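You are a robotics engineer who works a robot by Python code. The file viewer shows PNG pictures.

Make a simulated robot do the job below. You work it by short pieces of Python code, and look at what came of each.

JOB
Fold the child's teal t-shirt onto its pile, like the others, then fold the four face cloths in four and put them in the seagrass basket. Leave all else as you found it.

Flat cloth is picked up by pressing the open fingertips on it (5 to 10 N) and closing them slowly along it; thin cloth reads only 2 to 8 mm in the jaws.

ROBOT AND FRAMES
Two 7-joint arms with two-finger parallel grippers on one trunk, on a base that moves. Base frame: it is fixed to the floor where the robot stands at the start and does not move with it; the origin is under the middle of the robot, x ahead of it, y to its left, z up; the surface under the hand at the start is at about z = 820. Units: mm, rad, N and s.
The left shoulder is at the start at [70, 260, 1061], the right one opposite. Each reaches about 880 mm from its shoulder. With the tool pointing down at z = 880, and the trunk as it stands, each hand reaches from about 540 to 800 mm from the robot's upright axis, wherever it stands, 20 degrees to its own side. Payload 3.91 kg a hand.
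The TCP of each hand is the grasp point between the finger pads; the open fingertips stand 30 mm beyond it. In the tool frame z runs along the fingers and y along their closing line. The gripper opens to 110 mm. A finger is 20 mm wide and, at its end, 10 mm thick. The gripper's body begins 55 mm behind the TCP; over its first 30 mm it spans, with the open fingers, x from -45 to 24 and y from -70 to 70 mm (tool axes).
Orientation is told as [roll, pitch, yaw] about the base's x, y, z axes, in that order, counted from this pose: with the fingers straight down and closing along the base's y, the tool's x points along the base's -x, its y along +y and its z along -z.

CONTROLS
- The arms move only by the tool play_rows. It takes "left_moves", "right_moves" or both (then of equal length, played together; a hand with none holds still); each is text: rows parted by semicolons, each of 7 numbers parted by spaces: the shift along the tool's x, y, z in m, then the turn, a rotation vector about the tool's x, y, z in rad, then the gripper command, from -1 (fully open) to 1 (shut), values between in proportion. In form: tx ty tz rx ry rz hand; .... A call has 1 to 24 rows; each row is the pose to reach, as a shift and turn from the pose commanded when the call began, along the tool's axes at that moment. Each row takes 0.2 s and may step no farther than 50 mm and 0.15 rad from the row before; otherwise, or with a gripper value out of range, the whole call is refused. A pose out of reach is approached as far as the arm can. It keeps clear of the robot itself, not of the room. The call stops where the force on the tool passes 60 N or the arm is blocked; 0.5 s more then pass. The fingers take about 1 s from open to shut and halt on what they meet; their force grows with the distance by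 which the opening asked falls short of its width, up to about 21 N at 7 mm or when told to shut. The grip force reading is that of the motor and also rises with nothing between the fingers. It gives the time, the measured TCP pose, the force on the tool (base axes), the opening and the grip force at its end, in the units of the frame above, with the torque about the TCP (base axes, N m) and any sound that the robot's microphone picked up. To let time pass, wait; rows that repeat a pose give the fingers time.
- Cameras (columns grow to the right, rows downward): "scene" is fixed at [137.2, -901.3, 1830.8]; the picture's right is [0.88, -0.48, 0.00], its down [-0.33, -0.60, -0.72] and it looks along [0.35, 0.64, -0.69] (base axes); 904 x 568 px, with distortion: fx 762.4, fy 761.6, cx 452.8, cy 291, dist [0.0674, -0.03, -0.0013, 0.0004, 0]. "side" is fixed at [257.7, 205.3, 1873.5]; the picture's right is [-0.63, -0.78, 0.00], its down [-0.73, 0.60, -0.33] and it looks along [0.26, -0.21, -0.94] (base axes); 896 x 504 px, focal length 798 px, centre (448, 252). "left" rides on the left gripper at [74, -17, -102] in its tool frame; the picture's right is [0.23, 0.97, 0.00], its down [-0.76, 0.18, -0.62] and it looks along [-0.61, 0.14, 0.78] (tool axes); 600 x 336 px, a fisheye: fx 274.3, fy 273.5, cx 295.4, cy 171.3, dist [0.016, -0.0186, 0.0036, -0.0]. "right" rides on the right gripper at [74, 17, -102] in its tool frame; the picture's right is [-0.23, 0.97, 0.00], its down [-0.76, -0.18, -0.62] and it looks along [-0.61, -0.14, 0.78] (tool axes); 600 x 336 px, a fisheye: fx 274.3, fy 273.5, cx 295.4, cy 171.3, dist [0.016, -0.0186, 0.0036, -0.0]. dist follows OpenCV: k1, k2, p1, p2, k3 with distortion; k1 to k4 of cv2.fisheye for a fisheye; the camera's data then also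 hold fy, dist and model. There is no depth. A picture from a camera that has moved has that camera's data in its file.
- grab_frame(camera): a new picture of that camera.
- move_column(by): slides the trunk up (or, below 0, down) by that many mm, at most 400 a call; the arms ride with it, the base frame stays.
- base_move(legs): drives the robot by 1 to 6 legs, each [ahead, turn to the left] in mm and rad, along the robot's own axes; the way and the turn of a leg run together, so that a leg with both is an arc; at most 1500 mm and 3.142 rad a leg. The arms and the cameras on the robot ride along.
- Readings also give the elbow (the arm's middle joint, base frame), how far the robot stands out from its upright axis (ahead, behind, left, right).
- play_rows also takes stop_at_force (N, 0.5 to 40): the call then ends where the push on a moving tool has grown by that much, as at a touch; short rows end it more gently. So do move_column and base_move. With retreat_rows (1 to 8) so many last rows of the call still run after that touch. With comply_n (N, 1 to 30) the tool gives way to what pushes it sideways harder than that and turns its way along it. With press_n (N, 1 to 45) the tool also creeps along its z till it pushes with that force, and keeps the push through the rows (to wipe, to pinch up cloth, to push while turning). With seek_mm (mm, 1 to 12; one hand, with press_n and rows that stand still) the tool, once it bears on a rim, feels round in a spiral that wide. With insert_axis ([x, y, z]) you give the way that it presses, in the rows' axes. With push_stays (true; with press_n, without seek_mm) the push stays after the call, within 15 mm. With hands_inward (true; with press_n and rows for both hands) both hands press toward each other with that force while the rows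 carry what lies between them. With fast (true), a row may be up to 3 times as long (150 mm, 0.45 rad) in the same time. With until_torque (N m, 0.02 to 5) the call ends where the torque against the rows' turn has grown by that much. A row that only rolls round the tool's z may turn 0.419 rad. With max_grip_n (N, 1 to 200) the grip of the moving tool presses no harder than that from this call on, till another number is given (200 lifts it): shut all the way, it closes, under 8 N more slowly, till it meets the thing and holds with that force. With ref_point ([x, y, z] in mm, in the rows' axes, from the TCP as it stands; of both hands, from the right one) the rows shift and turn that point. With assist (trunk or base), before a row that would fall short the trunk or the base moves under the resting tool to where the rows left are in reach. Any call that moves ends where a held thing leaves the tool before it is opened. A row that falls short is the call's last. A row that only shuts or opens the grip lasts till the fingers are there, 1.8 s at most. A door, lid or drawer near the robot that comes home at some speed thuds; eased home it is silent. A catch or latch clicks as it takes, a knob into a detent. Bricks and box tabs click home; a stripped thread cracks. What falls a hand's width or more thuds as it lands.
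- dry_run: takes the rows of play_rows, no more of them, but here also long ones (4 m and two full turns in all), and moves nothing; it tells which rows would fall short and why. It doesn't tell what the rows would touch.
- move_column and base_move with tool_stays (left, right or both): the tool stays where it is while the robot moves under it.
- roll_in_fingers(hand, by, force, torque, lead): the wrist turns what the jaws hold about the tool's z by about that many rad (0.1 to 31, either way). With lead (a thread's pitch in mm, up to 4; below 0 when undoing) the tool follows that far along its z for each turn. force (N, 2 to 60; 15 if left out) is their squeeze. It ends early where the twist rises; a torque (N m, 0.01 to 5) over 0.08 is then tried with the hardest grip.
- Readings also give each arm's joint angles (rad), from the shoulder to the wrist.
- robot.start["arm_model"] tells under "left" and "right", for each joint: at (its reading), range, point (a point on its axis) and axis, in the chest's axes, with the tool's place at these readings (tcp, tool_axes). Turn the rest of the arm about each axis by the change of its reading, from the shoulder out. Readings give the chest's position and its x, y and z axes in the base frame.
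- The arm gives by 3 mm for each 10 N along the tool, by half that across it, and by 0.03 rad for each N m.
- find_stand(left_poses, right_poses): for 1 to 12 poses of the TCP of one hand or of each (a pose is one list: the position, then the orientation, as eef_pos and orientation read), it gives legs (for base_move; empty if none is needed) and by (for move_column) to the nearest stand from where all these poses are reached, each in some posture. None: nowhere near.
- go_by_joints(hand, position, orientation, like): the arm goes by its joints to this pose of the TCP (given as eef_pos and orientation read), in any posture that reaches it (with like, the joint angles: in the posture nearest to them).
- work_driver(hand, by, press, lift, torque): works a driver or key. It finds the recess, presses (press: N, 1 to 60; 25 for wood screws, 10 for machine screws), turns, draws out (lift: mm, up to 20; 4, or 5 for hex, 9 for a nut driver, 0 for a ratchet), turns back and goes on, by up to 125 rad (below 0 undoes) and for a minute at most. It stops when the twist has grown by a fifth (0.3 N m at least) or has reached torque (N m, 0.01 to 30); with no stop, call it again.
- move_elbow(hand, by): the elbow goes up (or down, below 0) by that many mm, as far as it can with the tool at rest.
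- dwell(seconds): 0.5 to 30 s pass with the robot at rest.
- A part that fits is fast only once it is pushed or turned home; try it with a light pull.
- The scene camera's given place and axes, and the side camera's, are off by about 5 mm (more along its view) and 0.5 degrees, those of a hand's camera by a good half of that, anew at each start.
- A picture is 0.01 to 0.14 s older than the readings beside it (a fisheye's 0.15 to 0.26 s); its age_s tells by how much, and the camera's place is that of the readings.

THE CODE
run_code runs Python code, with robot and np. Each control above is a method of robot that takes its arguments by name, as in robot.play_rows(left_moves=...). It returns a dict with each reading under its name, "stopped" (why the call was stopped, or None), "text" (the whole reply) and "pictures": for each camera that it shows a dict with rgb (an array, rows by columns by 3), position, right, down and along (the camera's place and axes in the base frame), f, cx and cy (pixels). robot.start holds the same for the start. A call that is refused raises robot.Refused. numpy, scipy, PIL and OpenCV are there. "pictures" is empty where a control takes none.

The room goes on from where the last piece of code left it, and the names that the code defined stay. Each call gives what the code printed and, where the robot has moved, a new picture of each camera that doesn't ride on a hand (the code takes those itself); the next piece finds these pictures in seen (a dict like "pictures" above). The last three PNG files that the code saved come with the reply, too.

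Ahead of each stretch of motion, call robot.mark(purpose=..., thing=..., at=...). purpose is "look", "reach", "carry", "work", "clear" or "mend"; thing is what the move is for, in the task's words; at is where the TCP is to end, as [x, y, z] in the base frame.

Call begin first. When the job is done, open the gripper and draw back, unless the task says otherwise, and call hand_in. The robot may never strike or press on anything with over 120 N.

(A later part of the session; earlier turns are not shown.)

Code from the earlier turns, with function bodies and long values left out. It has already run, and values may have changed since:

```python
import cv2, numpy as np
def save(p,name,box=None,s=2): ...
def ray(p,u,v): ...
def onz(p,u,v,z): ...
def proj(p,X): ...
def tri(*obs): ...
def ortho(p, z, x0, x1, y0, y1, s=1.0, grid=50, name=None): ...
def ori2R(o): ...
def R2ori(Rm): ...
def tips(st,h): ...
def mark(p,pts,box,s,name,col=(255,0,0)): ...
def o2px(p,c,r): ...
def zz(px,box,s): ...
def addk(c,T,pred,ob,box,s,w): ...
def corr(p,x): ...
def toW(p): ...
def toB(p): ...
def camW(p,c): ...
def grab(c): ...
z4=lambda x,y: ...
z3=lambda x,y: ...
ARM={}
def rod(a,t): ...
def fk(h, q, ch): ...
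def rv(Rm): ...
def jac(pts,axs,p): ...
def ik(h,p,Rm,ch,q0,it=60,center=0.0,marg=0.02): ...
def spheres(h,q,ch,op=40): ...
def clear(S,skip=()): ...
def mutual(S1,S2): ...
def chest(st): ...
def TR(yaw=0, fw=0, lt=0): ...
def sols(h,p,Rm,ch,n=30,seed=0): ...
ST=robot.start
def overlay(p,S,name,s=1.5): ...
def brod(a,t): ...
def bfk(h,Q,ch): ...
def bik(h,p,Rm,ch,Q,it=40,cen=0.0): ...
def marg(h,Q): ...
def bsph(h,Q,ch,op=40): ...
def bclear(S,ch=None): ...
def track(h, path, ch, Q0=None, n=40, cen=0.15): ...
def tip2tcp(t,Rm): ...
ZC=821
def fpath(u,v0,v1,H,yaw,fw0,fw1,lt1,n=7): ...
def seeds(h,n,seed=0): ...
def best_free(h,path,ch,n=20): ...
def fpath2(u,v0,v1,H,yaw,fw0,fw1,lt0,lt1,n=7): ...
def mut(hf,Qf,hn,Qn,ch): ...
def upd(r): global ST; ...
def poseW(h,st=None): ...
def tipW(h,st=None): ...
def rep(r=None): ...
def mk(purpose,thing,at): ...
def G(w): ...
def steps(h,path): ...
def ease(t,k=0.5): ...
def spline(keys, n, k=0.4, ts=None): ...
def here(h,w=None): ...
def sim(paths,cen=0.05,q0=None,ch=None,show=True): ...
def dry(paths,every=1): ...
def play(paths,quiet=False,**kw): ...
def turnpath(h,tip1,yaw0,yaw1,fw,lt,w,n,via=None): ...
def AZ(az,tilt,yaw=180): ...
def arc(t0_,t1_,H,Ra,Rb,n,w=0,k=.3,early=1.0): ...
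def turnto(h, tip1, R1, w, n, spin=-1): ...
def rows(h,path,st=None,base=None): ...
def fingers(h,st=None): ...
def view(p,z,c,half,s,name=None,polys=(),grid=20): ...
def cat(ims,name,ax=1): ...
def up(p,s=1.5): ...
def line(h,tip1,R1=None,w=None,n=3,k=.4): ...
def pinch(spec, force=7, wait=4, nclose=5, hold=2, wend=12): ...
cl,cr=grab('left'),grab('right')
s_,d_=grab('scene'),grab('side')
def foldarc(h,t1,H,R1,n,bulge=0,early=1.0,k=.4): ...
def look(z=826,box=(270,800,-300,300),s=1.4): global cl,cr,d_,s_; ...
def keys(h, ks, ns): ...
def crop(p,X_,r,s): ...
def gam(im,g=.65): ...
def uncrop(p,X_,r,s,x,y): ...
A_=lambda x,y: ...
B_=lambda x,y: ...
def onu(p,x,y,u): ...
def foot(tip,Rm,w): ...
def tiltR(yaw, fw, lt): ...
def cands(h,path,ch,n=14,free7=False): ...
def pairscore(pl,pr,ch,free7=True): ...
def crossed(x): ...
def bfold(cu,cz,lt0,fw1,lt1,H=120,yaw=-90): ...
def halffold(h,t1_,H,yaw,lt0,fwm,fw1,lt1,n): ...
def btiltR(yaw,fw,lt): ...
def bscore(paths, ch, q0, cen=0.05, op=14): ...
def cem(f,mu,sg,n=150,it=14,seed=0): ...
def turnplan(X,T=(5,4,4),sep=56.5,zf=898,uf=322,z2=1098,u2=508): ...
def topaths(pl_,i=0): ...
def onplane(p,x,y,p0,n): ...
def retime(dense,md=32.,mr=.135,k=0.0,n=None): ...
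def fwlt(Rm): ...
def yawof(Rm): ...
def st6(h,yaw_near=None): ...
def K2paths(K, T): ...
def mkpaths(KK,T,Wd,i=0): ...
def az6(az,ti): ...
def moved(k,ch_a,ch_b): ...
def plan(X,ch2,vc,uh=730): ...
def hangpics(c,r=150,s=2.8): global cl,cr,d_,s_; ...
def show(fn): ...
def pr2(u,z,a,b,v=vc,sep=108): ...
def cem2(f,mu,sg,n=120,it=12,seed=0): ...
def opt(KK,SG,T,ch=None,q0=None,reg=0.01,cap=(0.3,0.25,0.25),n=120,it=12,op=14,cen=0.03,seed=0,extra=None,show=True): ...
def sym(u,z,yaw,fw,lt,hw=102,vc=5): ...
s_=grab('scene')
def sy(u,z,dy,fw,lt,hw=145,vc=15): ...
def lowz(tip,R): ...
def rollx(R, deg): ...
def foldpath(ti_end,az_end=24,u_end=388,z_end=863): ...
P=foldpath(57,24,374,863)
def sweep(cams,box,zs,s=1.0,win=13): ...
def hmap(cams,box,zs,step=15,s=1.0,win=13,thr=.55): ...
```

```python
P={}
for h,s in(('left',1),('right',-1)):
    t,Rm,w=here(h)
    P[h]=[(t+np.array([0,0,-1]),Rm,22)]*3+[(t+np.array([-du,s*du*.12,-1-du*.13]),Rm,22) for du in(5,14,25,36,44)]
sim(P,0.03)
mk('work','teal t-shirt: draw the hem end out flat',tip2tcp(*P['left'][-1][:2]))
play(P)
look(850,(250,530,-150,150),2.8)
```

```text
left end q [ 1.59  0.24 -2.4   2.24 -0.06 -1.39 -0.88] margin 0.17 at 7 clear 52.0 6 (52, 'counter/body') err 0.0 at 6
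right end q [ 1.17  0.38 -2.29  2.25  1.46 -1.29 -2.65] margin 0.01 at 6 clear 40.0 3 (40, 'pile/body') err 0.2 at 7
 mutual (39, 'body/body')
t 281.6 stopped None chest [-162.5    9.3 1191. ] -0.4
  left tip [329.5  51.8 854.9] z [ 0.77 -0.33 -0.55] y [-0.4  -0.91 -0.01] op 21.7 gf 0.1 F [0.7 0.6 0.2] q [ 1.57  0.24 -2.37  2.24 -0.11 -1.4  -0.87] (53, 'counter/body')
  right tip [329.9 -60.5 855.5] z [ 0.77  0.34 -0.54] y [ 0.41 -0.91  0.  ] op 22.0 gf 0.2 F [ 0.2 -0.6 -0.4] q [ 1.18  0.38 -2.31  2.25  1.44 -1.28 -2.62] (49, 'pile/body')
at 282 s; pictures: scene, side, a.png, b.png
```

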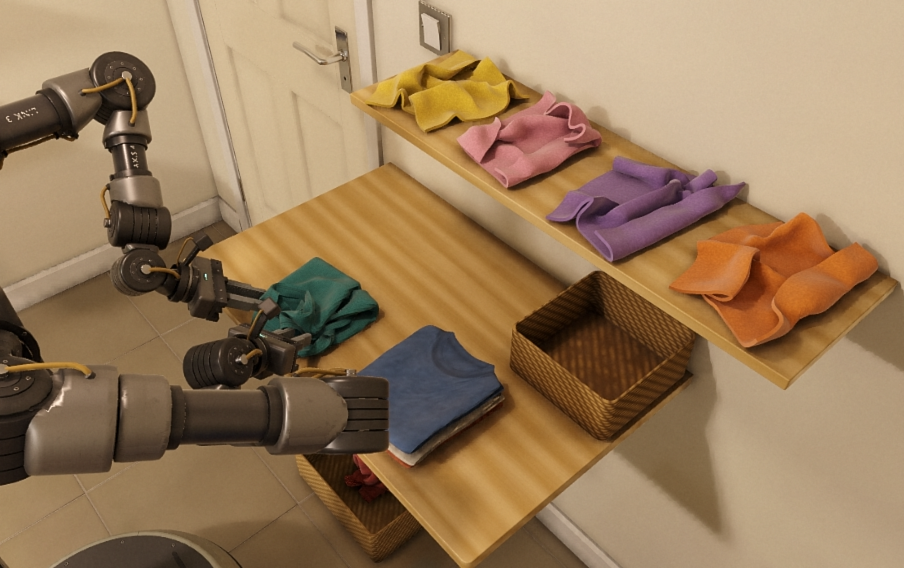

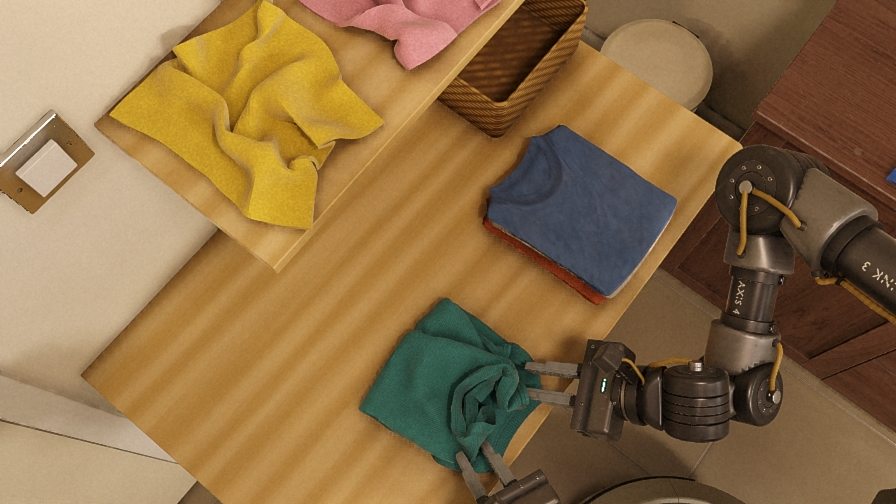

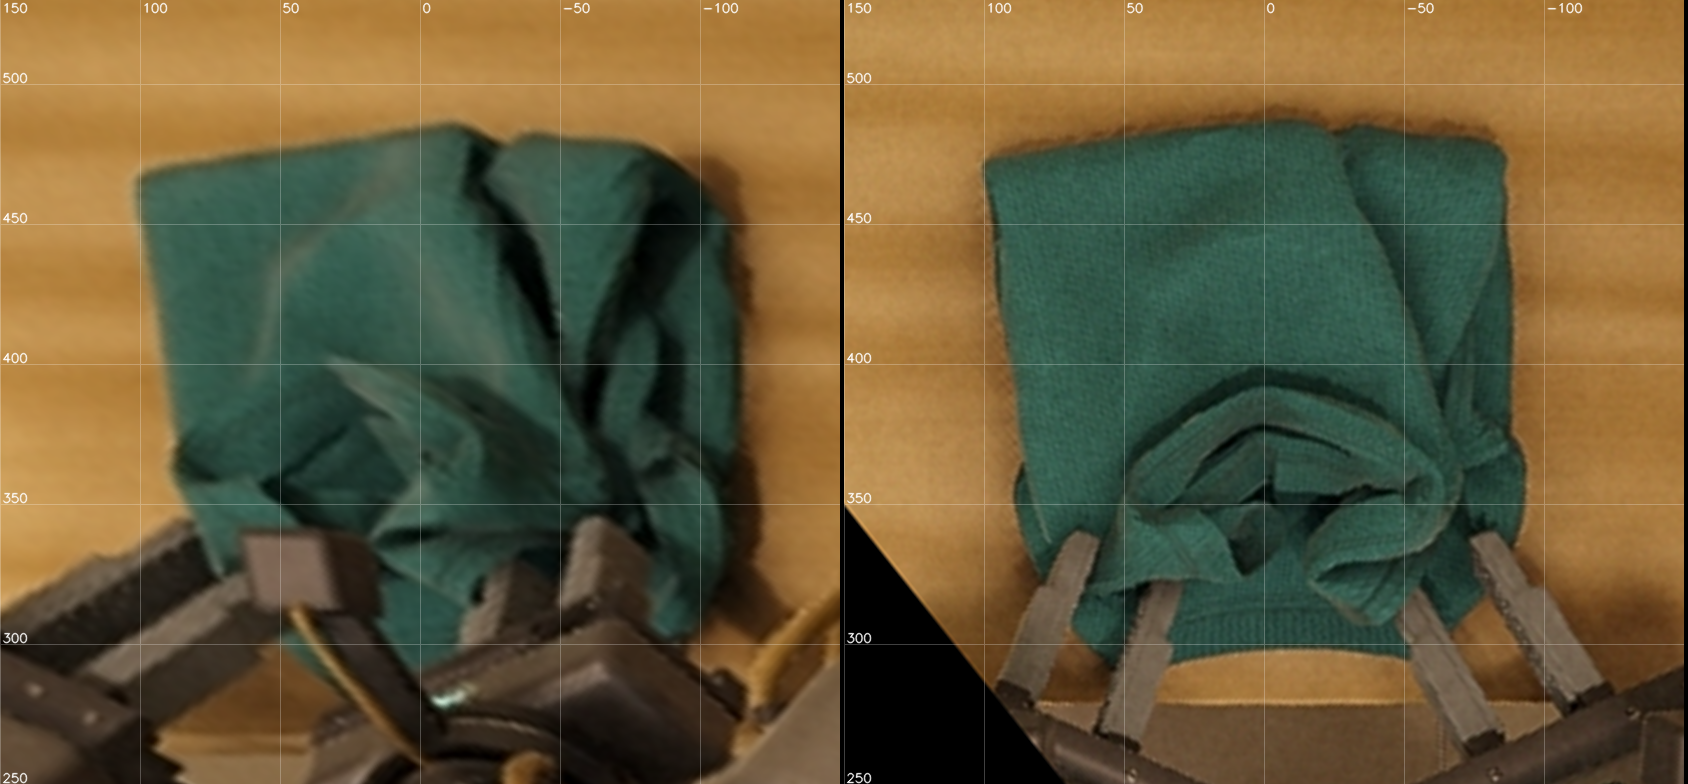

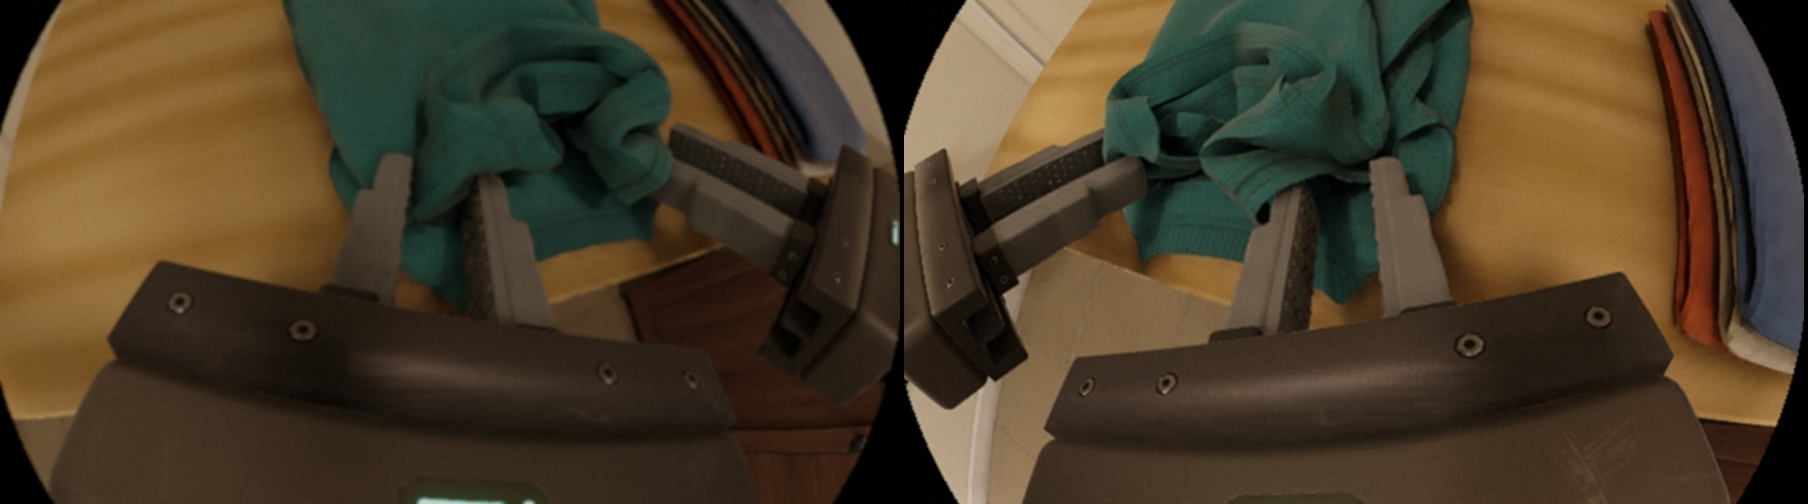

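```python
Z,Q=hmap([cl,cr,d_],(285,455,-110,110),np.arange(815,905,1.5),step=12,win=14,thr=.4)
cat([gam(ortho(p,880,285,455,-110,110,2.7,grid=20)) for p in(cl,d_,cr)],'a.png')
cat([gam(crop(s_,(370,0,860),90,5)),gam(crop(d_,(370,0,860),90,5))],'b.png')
```

```text
105   93   81   69   57   45   33   21    9   -3  -15  -27  -39  -51  -63  -75  -87  -99
 450   18   18   37    .   -6   42   37   31   28   25   25   25   31    .   24   24   24    4
 438   31   30    .   30   39   42   39   33   30   28   30   28    .   46   30   55   -4   36
 426   30   30    .    .    .   42   12   37   33   58    .   39    .    .    .    .    .    3
 414   48   30   28    .    .   42   42   43   33   58   57   45   39    .   48    .    .    7
 402   60   28    .    .    .   45    .    .   82   61   61   55   45   49    .    .    .   45
 390   43    .    .    .    .   31   31    .   79   79   82    1    .    .    .    .    .   -4
 378    6    9    .    .   31   30   31   46   48   79   82    .    .    .    .    .   46    .
 366   39   40    .   34   34   31   31   46   46    .   63   82    .    .    .    .    .    .
 354   34   34    .   61    .   73   73    .    .    .    .    .    .   72    .   79    .   10
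 342   34   36    .    .    .   69   66    .    .    .   76   58   64   72    .    .    .    6
 330   58   42    .   54   51   64   58   60    .    .    .    .    .    .    .    .   24   43
 318   58    .   33   60   55   54   57   58    .    .    .   61    .   54   57   58   30   70
 306   75    .   37    1   64   58   55   81   13   12   19    .    .    .    .    .    4   78
 294   75    .    .    4    3   64    .   82    7    6   12   12   19   19    .    .    6   79
at 282 s; pictures: a.png, b.png
```

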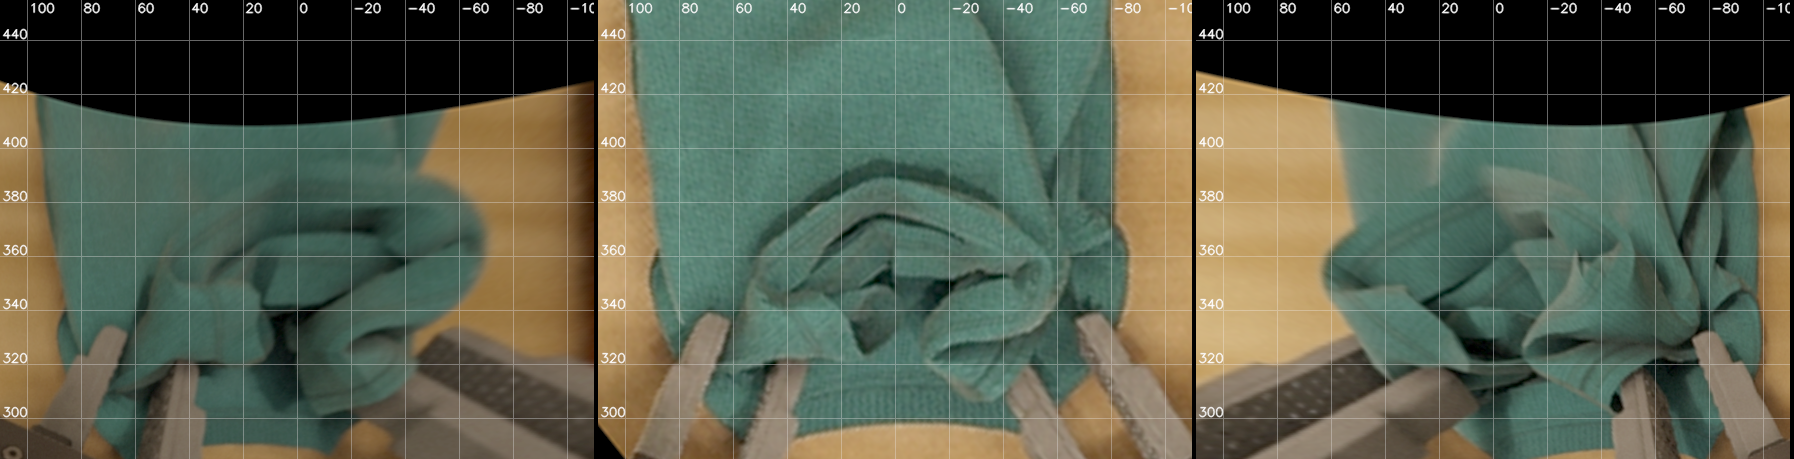

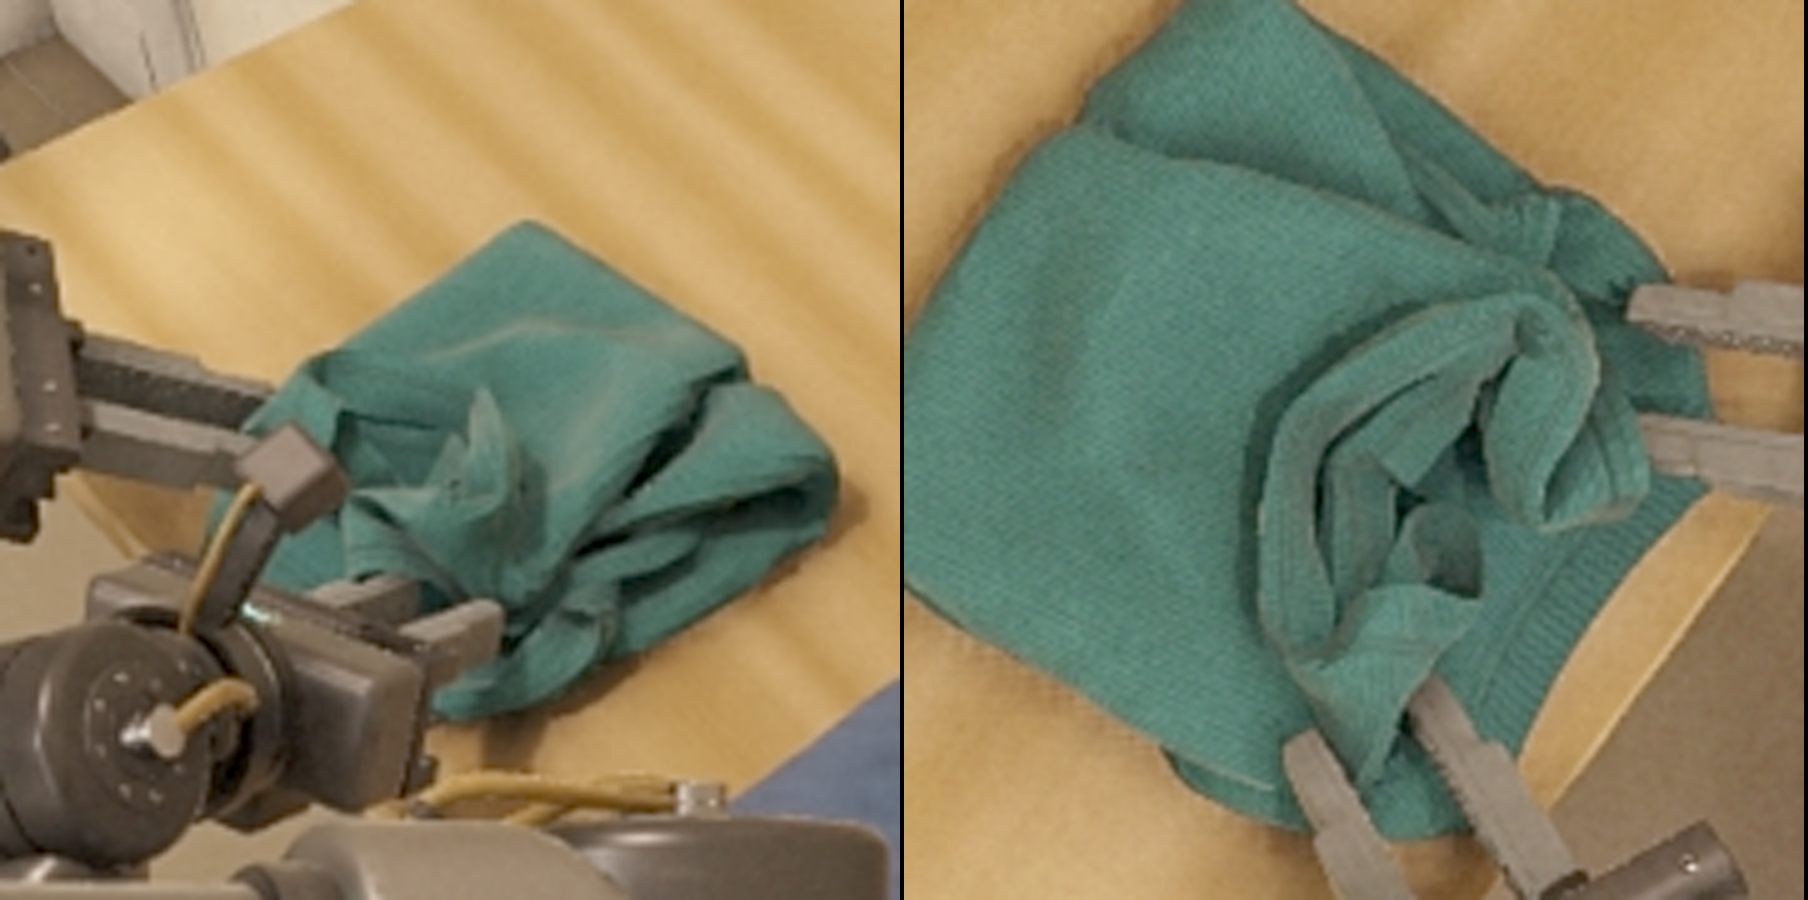

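```python
RL=poseW('left')[1]; RR=poseW('right')[1]
PL=keys('left',[((308,60,860),AZ(-24,52),24),((318,52,908),AZ(-18,40),36),((385,14,932),AZ(-6,22),46),((420,-5,900),AZ(0,14),46),((410,-5,874),AZ(0,12),46),((358,-5,870),AZ(0,12),46),((318,-5,853),AZ(0,12),46),((296,-5,847),AZ(0,12),46)],[2,3,3,2,2,3,3,2])
PR=keys('right',[((308,-70,860),AZ(24,51),24),((318,-105,905),AZ(26,40),36),((345,-165,935),AZ(28,32),52),((350,-175,938),AZ(28,30),56)],[2,3,3,2]); PR+= [PR[-1]]*(len(PL)-len(PR))
P={'left':PL,'right':PR}; print([steps(h,P[h]) for h in P]); o=sim(P,0.03); print(o['right'][:11].round(2)); dry(P)
```

```text
[(np.float64(35.1), np.float64(0.126)), (np.float64(29.1), np.float64(0.065))]
left end q [ 0.27 -0.39 -0.31  1.83 -0.71 -2.   -2.16] margin 0.01 at 5 clear -54.0 19 (48, 'counter/finger') err 166.4 at 6
right end q [ 1.29  0.58 -1.91  2.5   1.46 -2.   -2.99] margin 0.01 at 0 clear 56.0 0 (56, 'pile/body') err 75.5 at 9
 mutual (51, 'w6/body')
[[ 0.92  0.45 -1.95  2.3   1.46 -1.33 -2.99]
 [ 1.06  0.5  -2.05  2.34  1.14 -1.4  -2.59]
 [ 1.01  0.46 -1.95  2.37  1.46 -1.52 -2.99]
 [ 1.09  0.47 -1.93  2.42  1.46 -1.66 -2.99]
 [ 1.15  0.49 -1.91  2.45  1.46 -1.78 -2.99]
 [ 1.2   0.52 -1.9   2.48  1.46 -1.86 -2.99]
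 [ 1.24  0.55 -1.9   2.5   1.46 -1.93 -2.99]
 [ 1.28  0.57 -1.9   2.5   1.46 -1.99 -2.99]
 [ 1.28  0.58 -1.9   2.5   1.46 -2.   -2.99]
 [ 1.29  0.58 -1.91  2.5   1.46 -2.   -2.99]
 [ 1.29  0.58 -1.91  2.5   1.46 -2.   -2.99]]
dry: left hand would fall short: row 6, 7, 8, 9, 10, 11, 12, 13, 14, 15, 16, 17, 18, 19, 20 (row 6: joint 6 at its end (1 is at the shoulder); short by 11.0 mm and 0.052 rad; another posture of the arm reaches the last pose; with assist the robot looks for a place from which the rows are in reach)
right hand would fall short: row 4, 5, 6, 7, 8, 9, 10, 11, 12, 13, 14, 15, 16, 17, 18, 19, 20 (row 4: joint 5, 7 at its end (1 is at the shoulder); short by 12.0 mm and 0.035 rad; another posture of the arm reaches the last pose; with assist the robot looks for a place from which the rows are in reach)
at 282 s; pictures: scene, side
```

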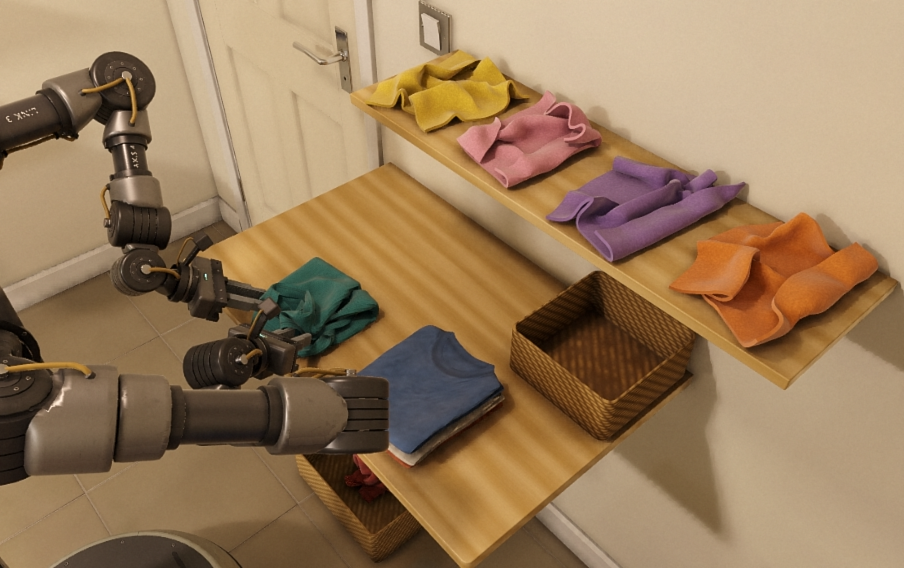

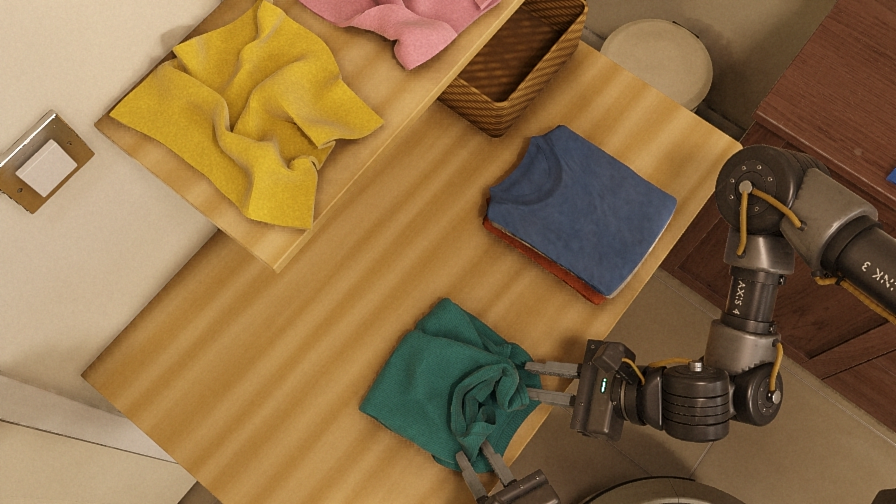

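```python
L0=st6('left',180); R0_=st6('right',180); print(L0.round(),R0_.round())
KL=[L0,[312,62,862,156,50,-28],[335,62,915,165,45,-20],[390,20,935,175,30,-5],[424,-5,902,180,20,0],[412,-5,874,180,15,0],[358,-5,870,180,15,0],[318,-5,853,180,15,0],[296,-5,847,180,15,0]]
SL=[[0]*6,[0,4,0,8,6,8],[15,20,8,15,12,15],[12,15,5,12,10,12],[3,3,0,10,8,10],[0,0,0,10,6,8],[0,0,0,10,6,8],[0,0,0,10,6,8],[0,0,0,10,6,8]]
T=[2,3,3,2,2,3,3,2]
kl,ql=opt({'left':KL},{'left':SL},T,op=46,n=160,it=14)
KR=[R0_,[315,-75,864,204,52,30],[345,-110,915,204,50,25],[380,-160,940,205,40,20],[370,-170,940,206,28,15]]
SR=[[0]*6,[4,8,2,10,8,10],[25,20,8,15,14,15],[25,20,10,15,14,15],[20,10,10,8,6,8]]
kr,qr=opt({'right':KR},{'right':SR},[2,3,4,4],op=46,n=160,it=14,cap=(0.2,0.25,0.25))
```

```text
[330.  52. 855. 156.  55. -31.] [330. -61. 856. 204.  55.  32.]
score -0.0 [[0.37 0.6 ]]
left [[330, 52, 855, 156, 55, -31], [312, 62, 862, 156, 46, -31], [336, 61, 916, 167, 42, -21], [389, 21, 935, 175, 29, -6], [424, -5, 902, 180, 21, -1], [412, -5, 874, 180, 15, 0], [358, -5, 870, 180, 15, 0], [318, -5, 853, 180, 15, 0], [296, -5, 847, 180, 15, -1]] endq [ 1.79 -0.13 -2.07  1.88 -1.1  -0.19  0.41]
score -0.001 [[0.34 0.33]]
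right [[330, -61, 856, 204, 55, 32], [315, -76, 864, 202, 45, 39], [349, -110, 915, 205, 45, 27], [383, -161, 942, 206, 40, 21], [374, -170, 940, 205, 28, 15]] endq [ 2.03  0.57 -2.26  2.18 -0.72 -0.36 -0.56]
at 282 s; pictures: none, as the robot has not moved
```

```python
kl['left'][1]=[312,62,862,156,44,-31]; kl['left'][2]=[336,61,916,167,37,-23]
kr['right'][1]=[315,-76,864,202,43,38]; kr['right'][2]=[349,-110,915,205,40,28]; kr['right'][3]=[372,-158,940,205,32,19]; kr['right'][4]=[372,-170,940,205,28,15]
PL=mkpaths(kl,T,[22,24,36,46,46,46,46,46,46])['left']; PR=mkpaths(kr,[2,3,3,2],[22,24,40,54,56])['right']; PR+= [PR[-1]]*(len(PL)-len(PR))
P={'left':PL,'right':PR}; print([steps(h,P[h]) for h in P])
for c in(0,0.03,0.08): o=sim(P,c)
print(o['right'][:8].round(2)); dry(P)
```

```text
[(np.float64(32.1), np.float64(0.114)), (np.float64(27.5), np.float64(0.196))]
left end q [ 1.87 -0.18 -2.18  1.89 -0.96 -0.15  0.44] margin 0.2 at 2 clear 61.0 0 (61, 'counter/body') err 0.0 at 0
right end q [ 1.96  0.61 -2.13  2.19 -0.84 -0.38 -0.55] margin 0.19 at 3 clear 33.0 1 (33, 'pile/body') err 0.0 at 0
 mutual (63, 'w6/body')
left end q [ 1.82 -0.15 -2.1   1.88 -1.06 -0.18  0.42] margin 0.2 at 2 clear 61.0 0 (61, 'counter/body') err 0.0 at 0
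right end q [ 1.94  0.62 -2.08  2.19 -0.88 -0.38 -0.55] margin 0.19 at 3 clear 33.0 1 (33, 'pile/body') err 0.0 at 0
 mutual (62, 'w6/body')
left end q [ 1.79 -0.13 -2.07  1.88 -1.1  -0.19  0.41] margin 0.2 at 2 clear 61.0 0 (61, 'counter/body') err 0.0 at 0
right end q [ 1.91  0.63 -2.04  2.19 -0.92 -0.39 -0.56] margin 0.19 at 3 clear 33.0 1 (33, 'pile/body') err 0.0 at 0
 mutual (62, 'w6/body')
[[ 1.28  0.65 -1.97  2.29 -0.09 -1.1  -1.31]
 [ 1.38  0.69 -1.99  2.3  -0.22 -0.95 -1.12]
 [ 1.48  0.68 -2.01  2.31 -0.35 -0.91 -0.97]
 [ 1.63  0.63 -2.05  2.32 -0.54 -0.88 -0.76]
 [ 1.74  0.6  -2.07  2.31 -0.66 -0.81 -0.63]
 [ 1.81  0.61 -2.07  2.29 -0.73 -0.71 -0.58]
 [ 1.86  0.64 -2.07  2.26 -0.78 -0.58 -0.58]
 [ 1.9   0.64 -2.07  2.23 -0.82 -0.49 -0.57]]
dry: right hand would fall short: row 1, 2 (row 1: the arm can't take that pose from this posture; short by 12.0 mm and 0.192 rad; another posture of the arm reaches the last pose; with assist the robot looks for a place from which the rows are in reach)
at 282 s; pictures: scene, side
```

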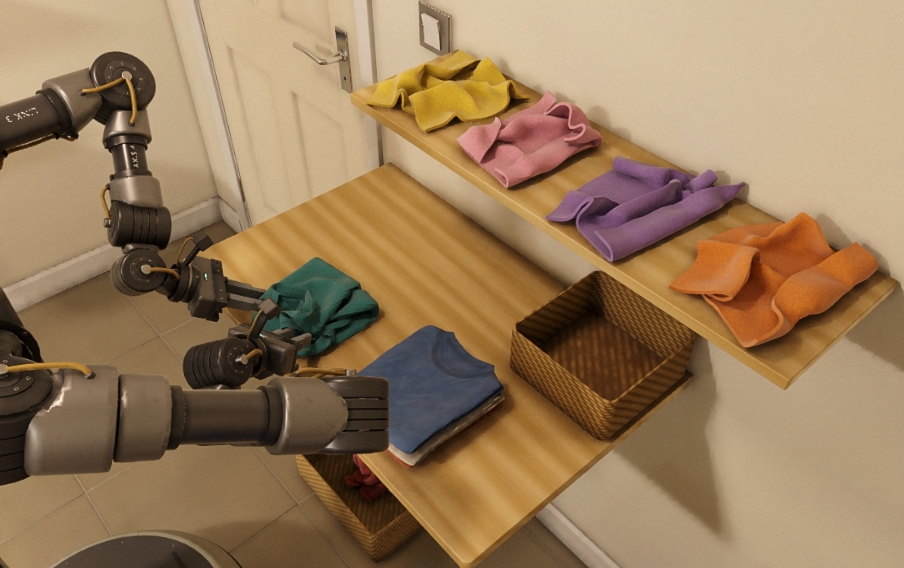

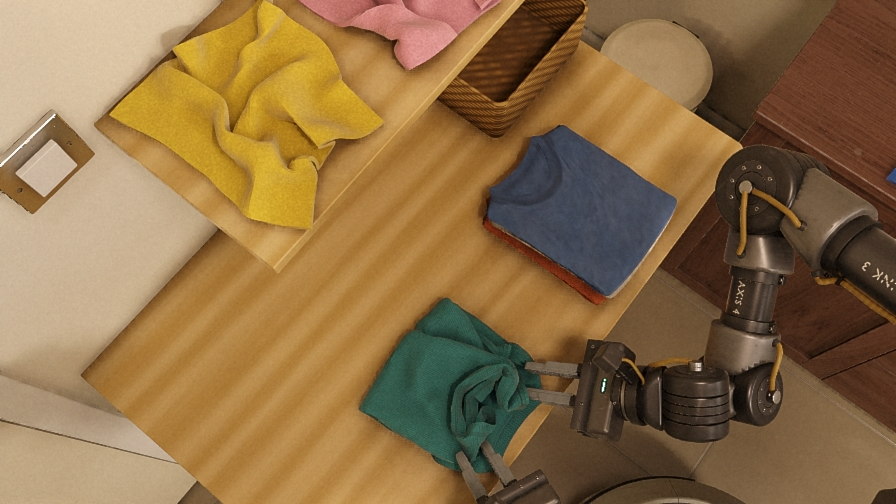

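```python
def jpen(lim=0.35,w=1.0):
    def ex(k,Q):
        v=0
        for h in Q:
            q=np.concatenate([np.broadcast_to(np.array(Q0_[h]),(len(Q[h]),1,7)),Q[h]],1)
            v=v-w*np.maximum(np.abs(np.diff(q,axis=1)).max((1,2))-lim,0)
        return v
    return ex
Q0_={h:ST[h+'_joint angles'] for h in ARM}
KR=[R0_,[318,-76,862,202,49,37],[345,-110,912,205,42,30],[372,-158,940,205,32,19],[372,-170,940,205,28,15]]
SR=[[0]*6,[4,6,2,8,6,8],[15,15,8,12,10,12],[15,12,8,12,10,12],[10,8,8,6,5,6]]
TR_=[4,3,3,2]
kr,qr=opt({'right':KR},{'right':SR},TR_,op=40,n=200,it=14,cap=(0.2,0.25,0.25),extra=jpen(0.35))
T=[4,3,3,2,2,3,3,2]
PL=mkpaths(kl,T,[22,24,36,46,46,46,46,46,46])['left']; PR=mkpaths(kr,TR_,[22,24,40,54,56])['right']; PR+= [PR[-1]]*(len(PL)-len(PR))
P={'left':PL,'right':PR}; print([steps(h,P[h]) for h in P])
o=sim(P,0.03); print(o['right'][:8].round(2)); dry(P)
```

```text
score -0.008 [[0.21 0.31]]
right [[330, -61, 856, 204, 55, 32], [328, -63, 862, 205, 52, 37], [338, -95, 910, 202, 40, 46], [386, -153, 945, 195, 35, 27], [376, -168, 939, 208, 25, 14]] endq [ 2.14  0.46 -2.44  2.15 -0.56 -0.28 -0.58]
[(np.float64(32.1), np.float64(0.105)), (np.float64(32.9), np.float64(0.22))]
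left end q [ 1.76 -0.12 -2.03  1.87 -1.15 -0.2   0.39] margin 0.2 at 4 clear 57.0 0 (57, 'counter/body') err 0.2 at 1
right end q [ 2.05  0.54 -2.27  2.15 -0.72 -0.29 -0.6 ] margin 0.13 at 5 clear 31.0 5 (31, 'pile/body') err 0.0 at 0
 mutual (58, 'body/body')
[[ 1.19  0.41 -2.3   2.26  1.32 -1.27 -2.53]
 [ 1.28  0.45 -2.33  2.27  1.06 -1.25 -2.24]
 [ 1.37  0.47 -2.37  2.27  0.78 -1.22 -1.91]
 [ 1.45  0.48 -2.39  2.28  0.59 -1.17 -1.68]
 [ 1.58  0.52 -2.42  2.29  0.35 -1.02 -1.36]
 [ 1.7   0.6  -2.44  2.28  0.2  -0.77 -1.14]
 [ 1.79  0.68 -2.43  2.26  0.11 -0.58 -1.02]
 [ 1.88  0.69 -2.43  2.25 -0.02 -0.52 -0.87]]
dry: every row is in reach
at 282 s; pictures: scene, side
```

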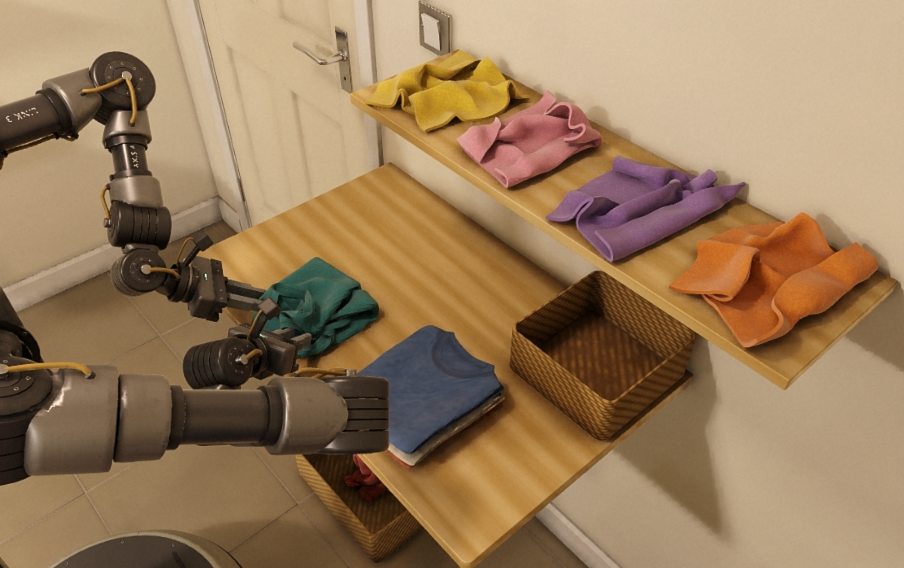

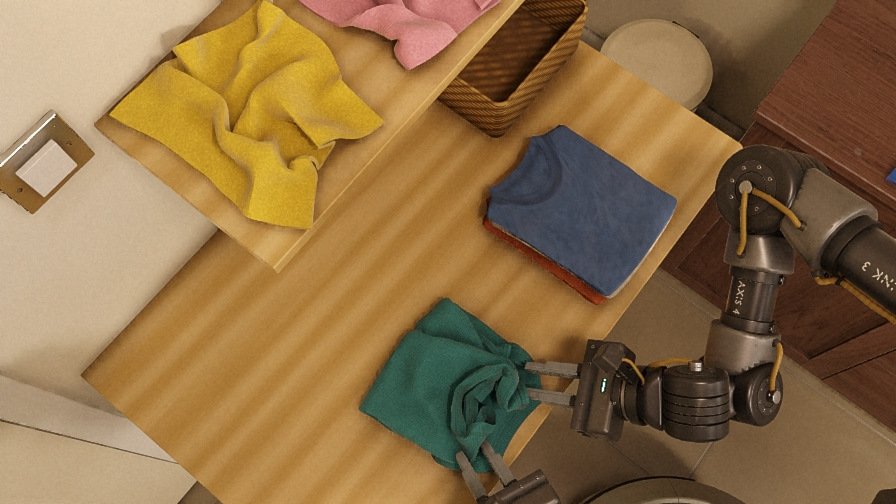

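```python
kr={'right':np.array([R0_,[325,-80,862,205,51,38],[340,-110,905,203,42,37],[378,-158,940,202,33,24],[376,-170,940,206,27,15]],float)}
TR_=[4,3,3,3]
PL=mkpaths(kl,T,[22,24,36,46,46,46,46,46,46])['left']; PR=mkpaths(kr,TR_,[22,24,40,54,56])['right']; PR+= [PR[-1]]*(len(PL)-len(PR))
P={'left':PL,'right':PR}; print([steps(h,P[h]) for h in P])
o=sim(P,0.03); print(o['right'][:8].round(2)); dry(P)
```

```text
[(np.float64(32.1), np.float64(0.105)), (np.float64(29.0), np.float64(0.083))]
left end q [ 1.76 -0.12 -2.03  1.87 -1.15 -0.2   0.39] margin 0.2 at 4 clear 57.0 0 (57, 'counter/body') err 0.2 at 1
right end q [ 2.05  0.56 -2.27  2.17 -0.71 -0.34 -0.57] margin 0.06 at 5 clear 28.0 4 (28, 'pile/body') err 0.0 at 0
 mutual (63, 'body/body')
[[ 1.25  0.44 -2.35  2.27  1.18 -1.24 -2.33]
 [ 1.34  0.48 -2.4   2.28  0.94 -1.19 -2.05]
 [ 1.42  0.5  -2.43  2.29  0.76 -1.14 -1.83]
 [ 1.49  0.53 -2.45  2.3   0.61 -1.09 -1.66]
 [ 1.6   0.54 -2.48  2.31  0.41 -1.03 -1.4 ]
 [ 1.75  0.55 -2.5   2.32  0.19 -0.92 -1.12]
 [ 1.85  0.58 -2.5   2.31  0.04 -0.79 -0.95]
 [ 1.95  0.6  -2.49  2.29 -0.11 -0.66 -0.81]]
dry: every row is in reach
at 282 s; pictures: scene, side
```

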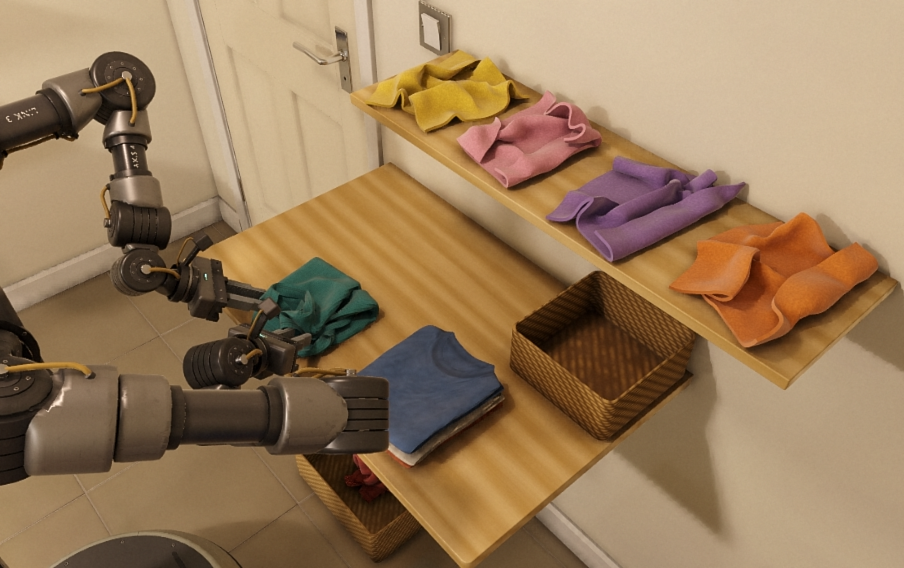

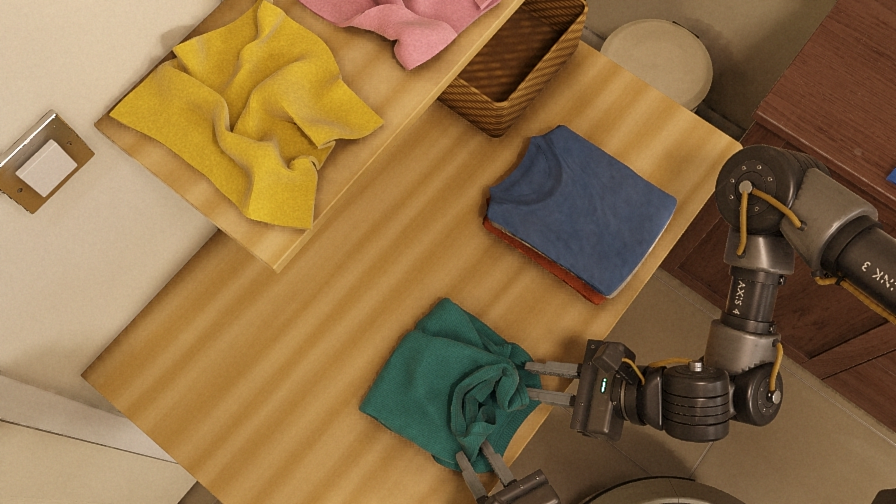

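```python
PR=mkpaths(kr,[4,3,3,2],[22,24,40,54,56])['right']
P={'left':PL[:12],'right':PR}; print([steps(h,P[h]) for h in P])
mk('reach','teal t-shirt: standing hem end',tip2tcp(*P['left'][-1][:2]))
play(P)
look(860,(250,530,-150,150),2.8)
```

```text
[(np.float64(32.1), np.float64(0.105)), (np.float64(28.7), np.float64(0.1))]
t 285.1 stopped None chest [-162.3    8.3 1189.2] -0.4
  left tip [424.1  -6.  902.6] z [ 0.35 -0.02 -0.94] y [-0.01 -1.    0.01] op 45.8 gf 0.0 F [0.3 0.  0.1] q [ 1.8  -0.06 -1.97  1.51 -1.16 -0.11  0.  ] (118, 'shelf/cam')
  right tip [ 376.1 -171.   940.1] z [ 0.44  0.23 -0.87] y [ 0.44 -0.9  -0.01] op 56.9 gf 0.0 F [-0.1 -0.5 -0.2] q [ 2.01  0.58 -2.19  2.17 -0.78 -0.33 -0.57] (116, 'pile/finger')
at 285 s; pictures: scene, side, a.png, b.png
```

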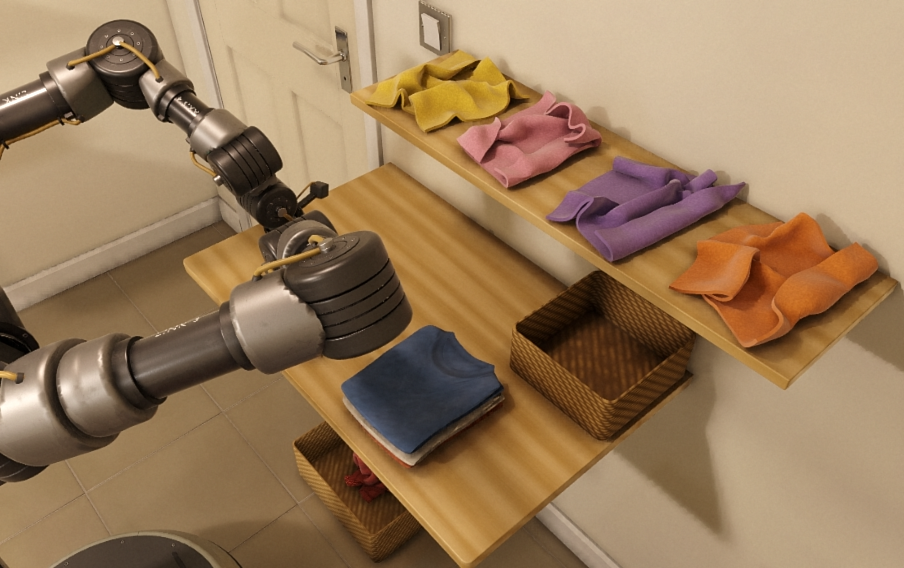

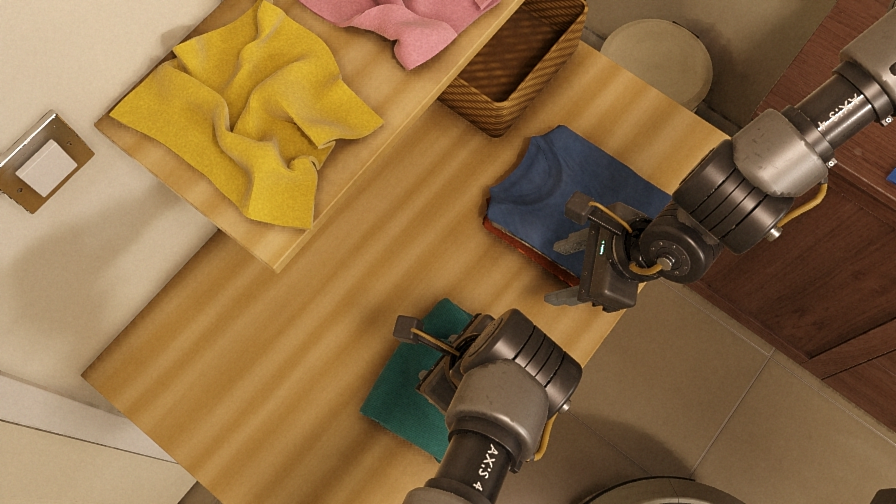

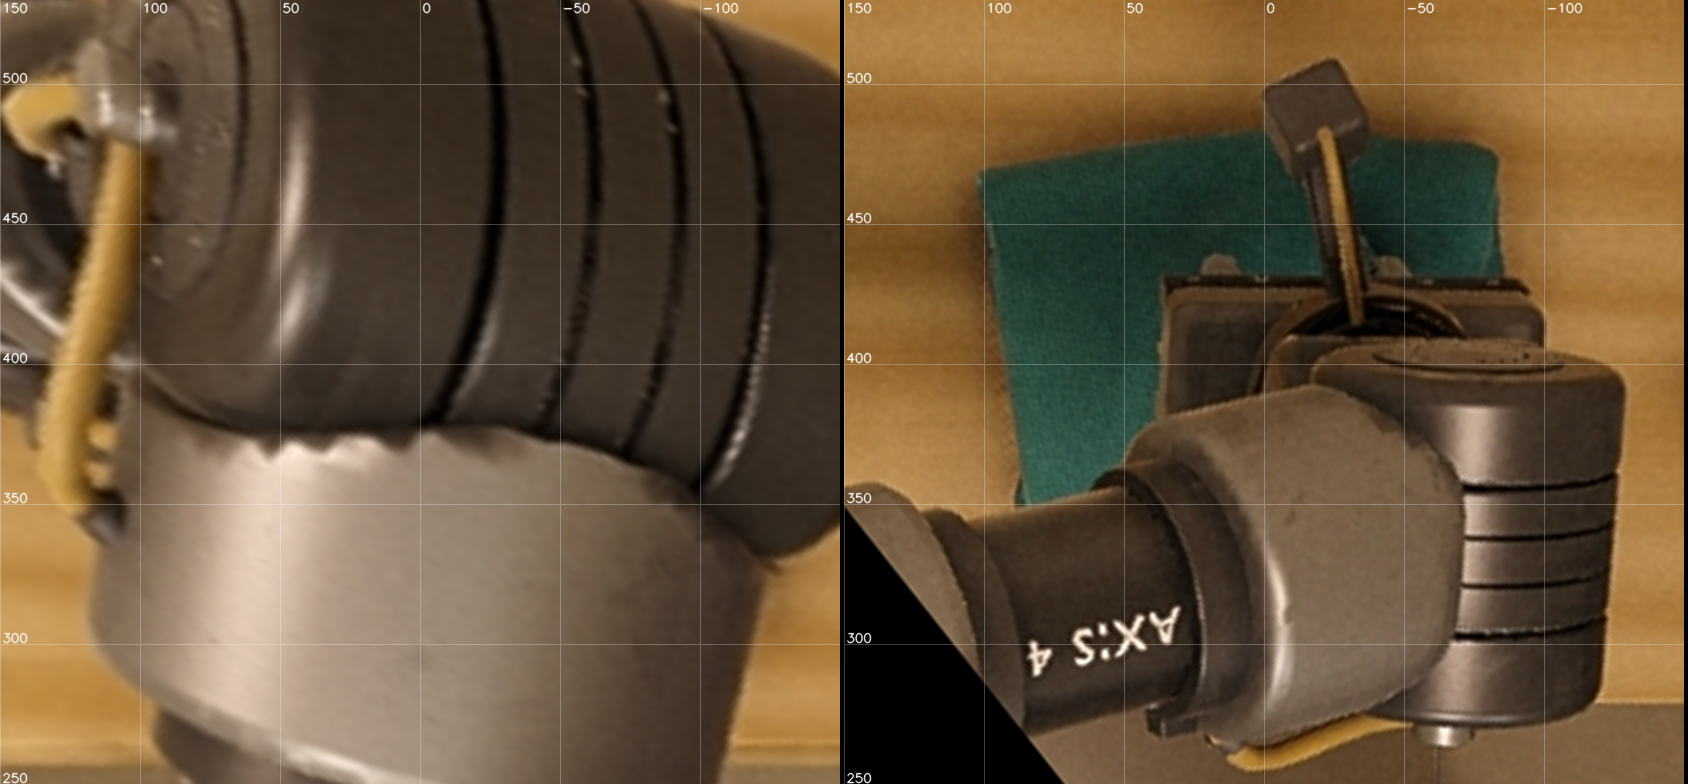

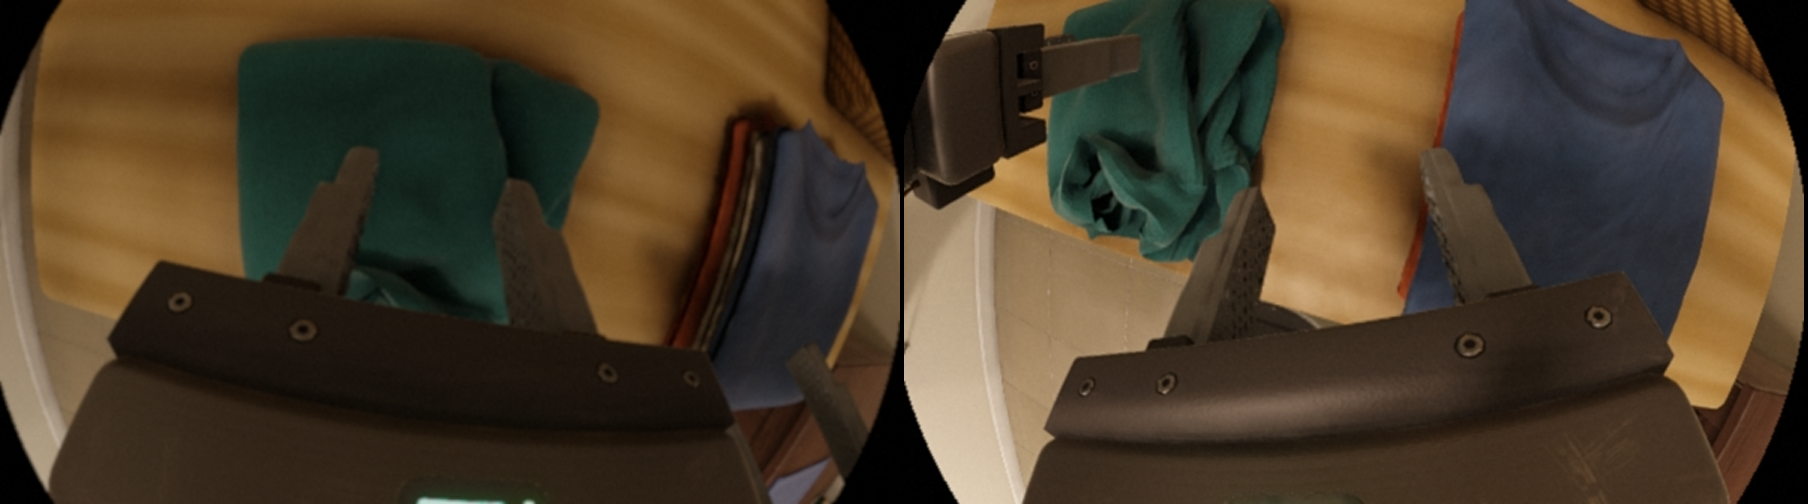

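```python
KL=np.array([st6('left',180),[395,-3,876,180,15,0],[350,-3,868,180,13,0],[316,-3,853,180,12,0],[292,-3,847,180,12,0],[280,5,885,178,14,-2],[315,80,930,165,22,-9],[350,140,940,154,27,-14]],float)
P=mkpaths({'left':KL},[2,2,3,2,2,3,3],[46,46,46,46,46,46,52,56]); print(steps('left',P['left'])); sim(P,0.03); dry(P)
mk('work','teal t-shirt: brush the hem end flat',tip2tcp(*P['left'][8][:2]))
play(P)
look(850,(250,530,-150,150),2.8)
```

```text
(np.float64(37.2), np.float64(0.108))
left end q [ 1.92  0.49 -2.01  2.25 -1.01 -0.41 -0.34] margin 0.26 at 15 clear 99.0 8 (84, 'counter/finger') err 0.0 at 15
dry: every row is in reach
t 289.2 stopped None chest [-162.7    7.8 1190.1] -0.4
  left tip [349.2 140.1 940.4] z [ 0.45 -0.21 -0.87] y [-0.43 -0.9  -0.  ] op 56.4 gf 0.1 F [0.5 0.1 0. ] q [ 1.9   0.49 -1.98  2.25 -1.03 -0.42 -0.33] (173, 'counter/finger')
  right tip [ 376.  -171.8  940.2] z [ 0.44  0.23 -0.87] y [ 0.44 -0.9  -0.01] op 56.9 gf 0.1 F [-0.  -0.5 -0.1] q [ 2.01  0.58 -2.19  2.17 -0.78 -0.34 -0.57] (116, 'pile/finger')
at 289 s; pictures: scene, side, a.png, b.png
```

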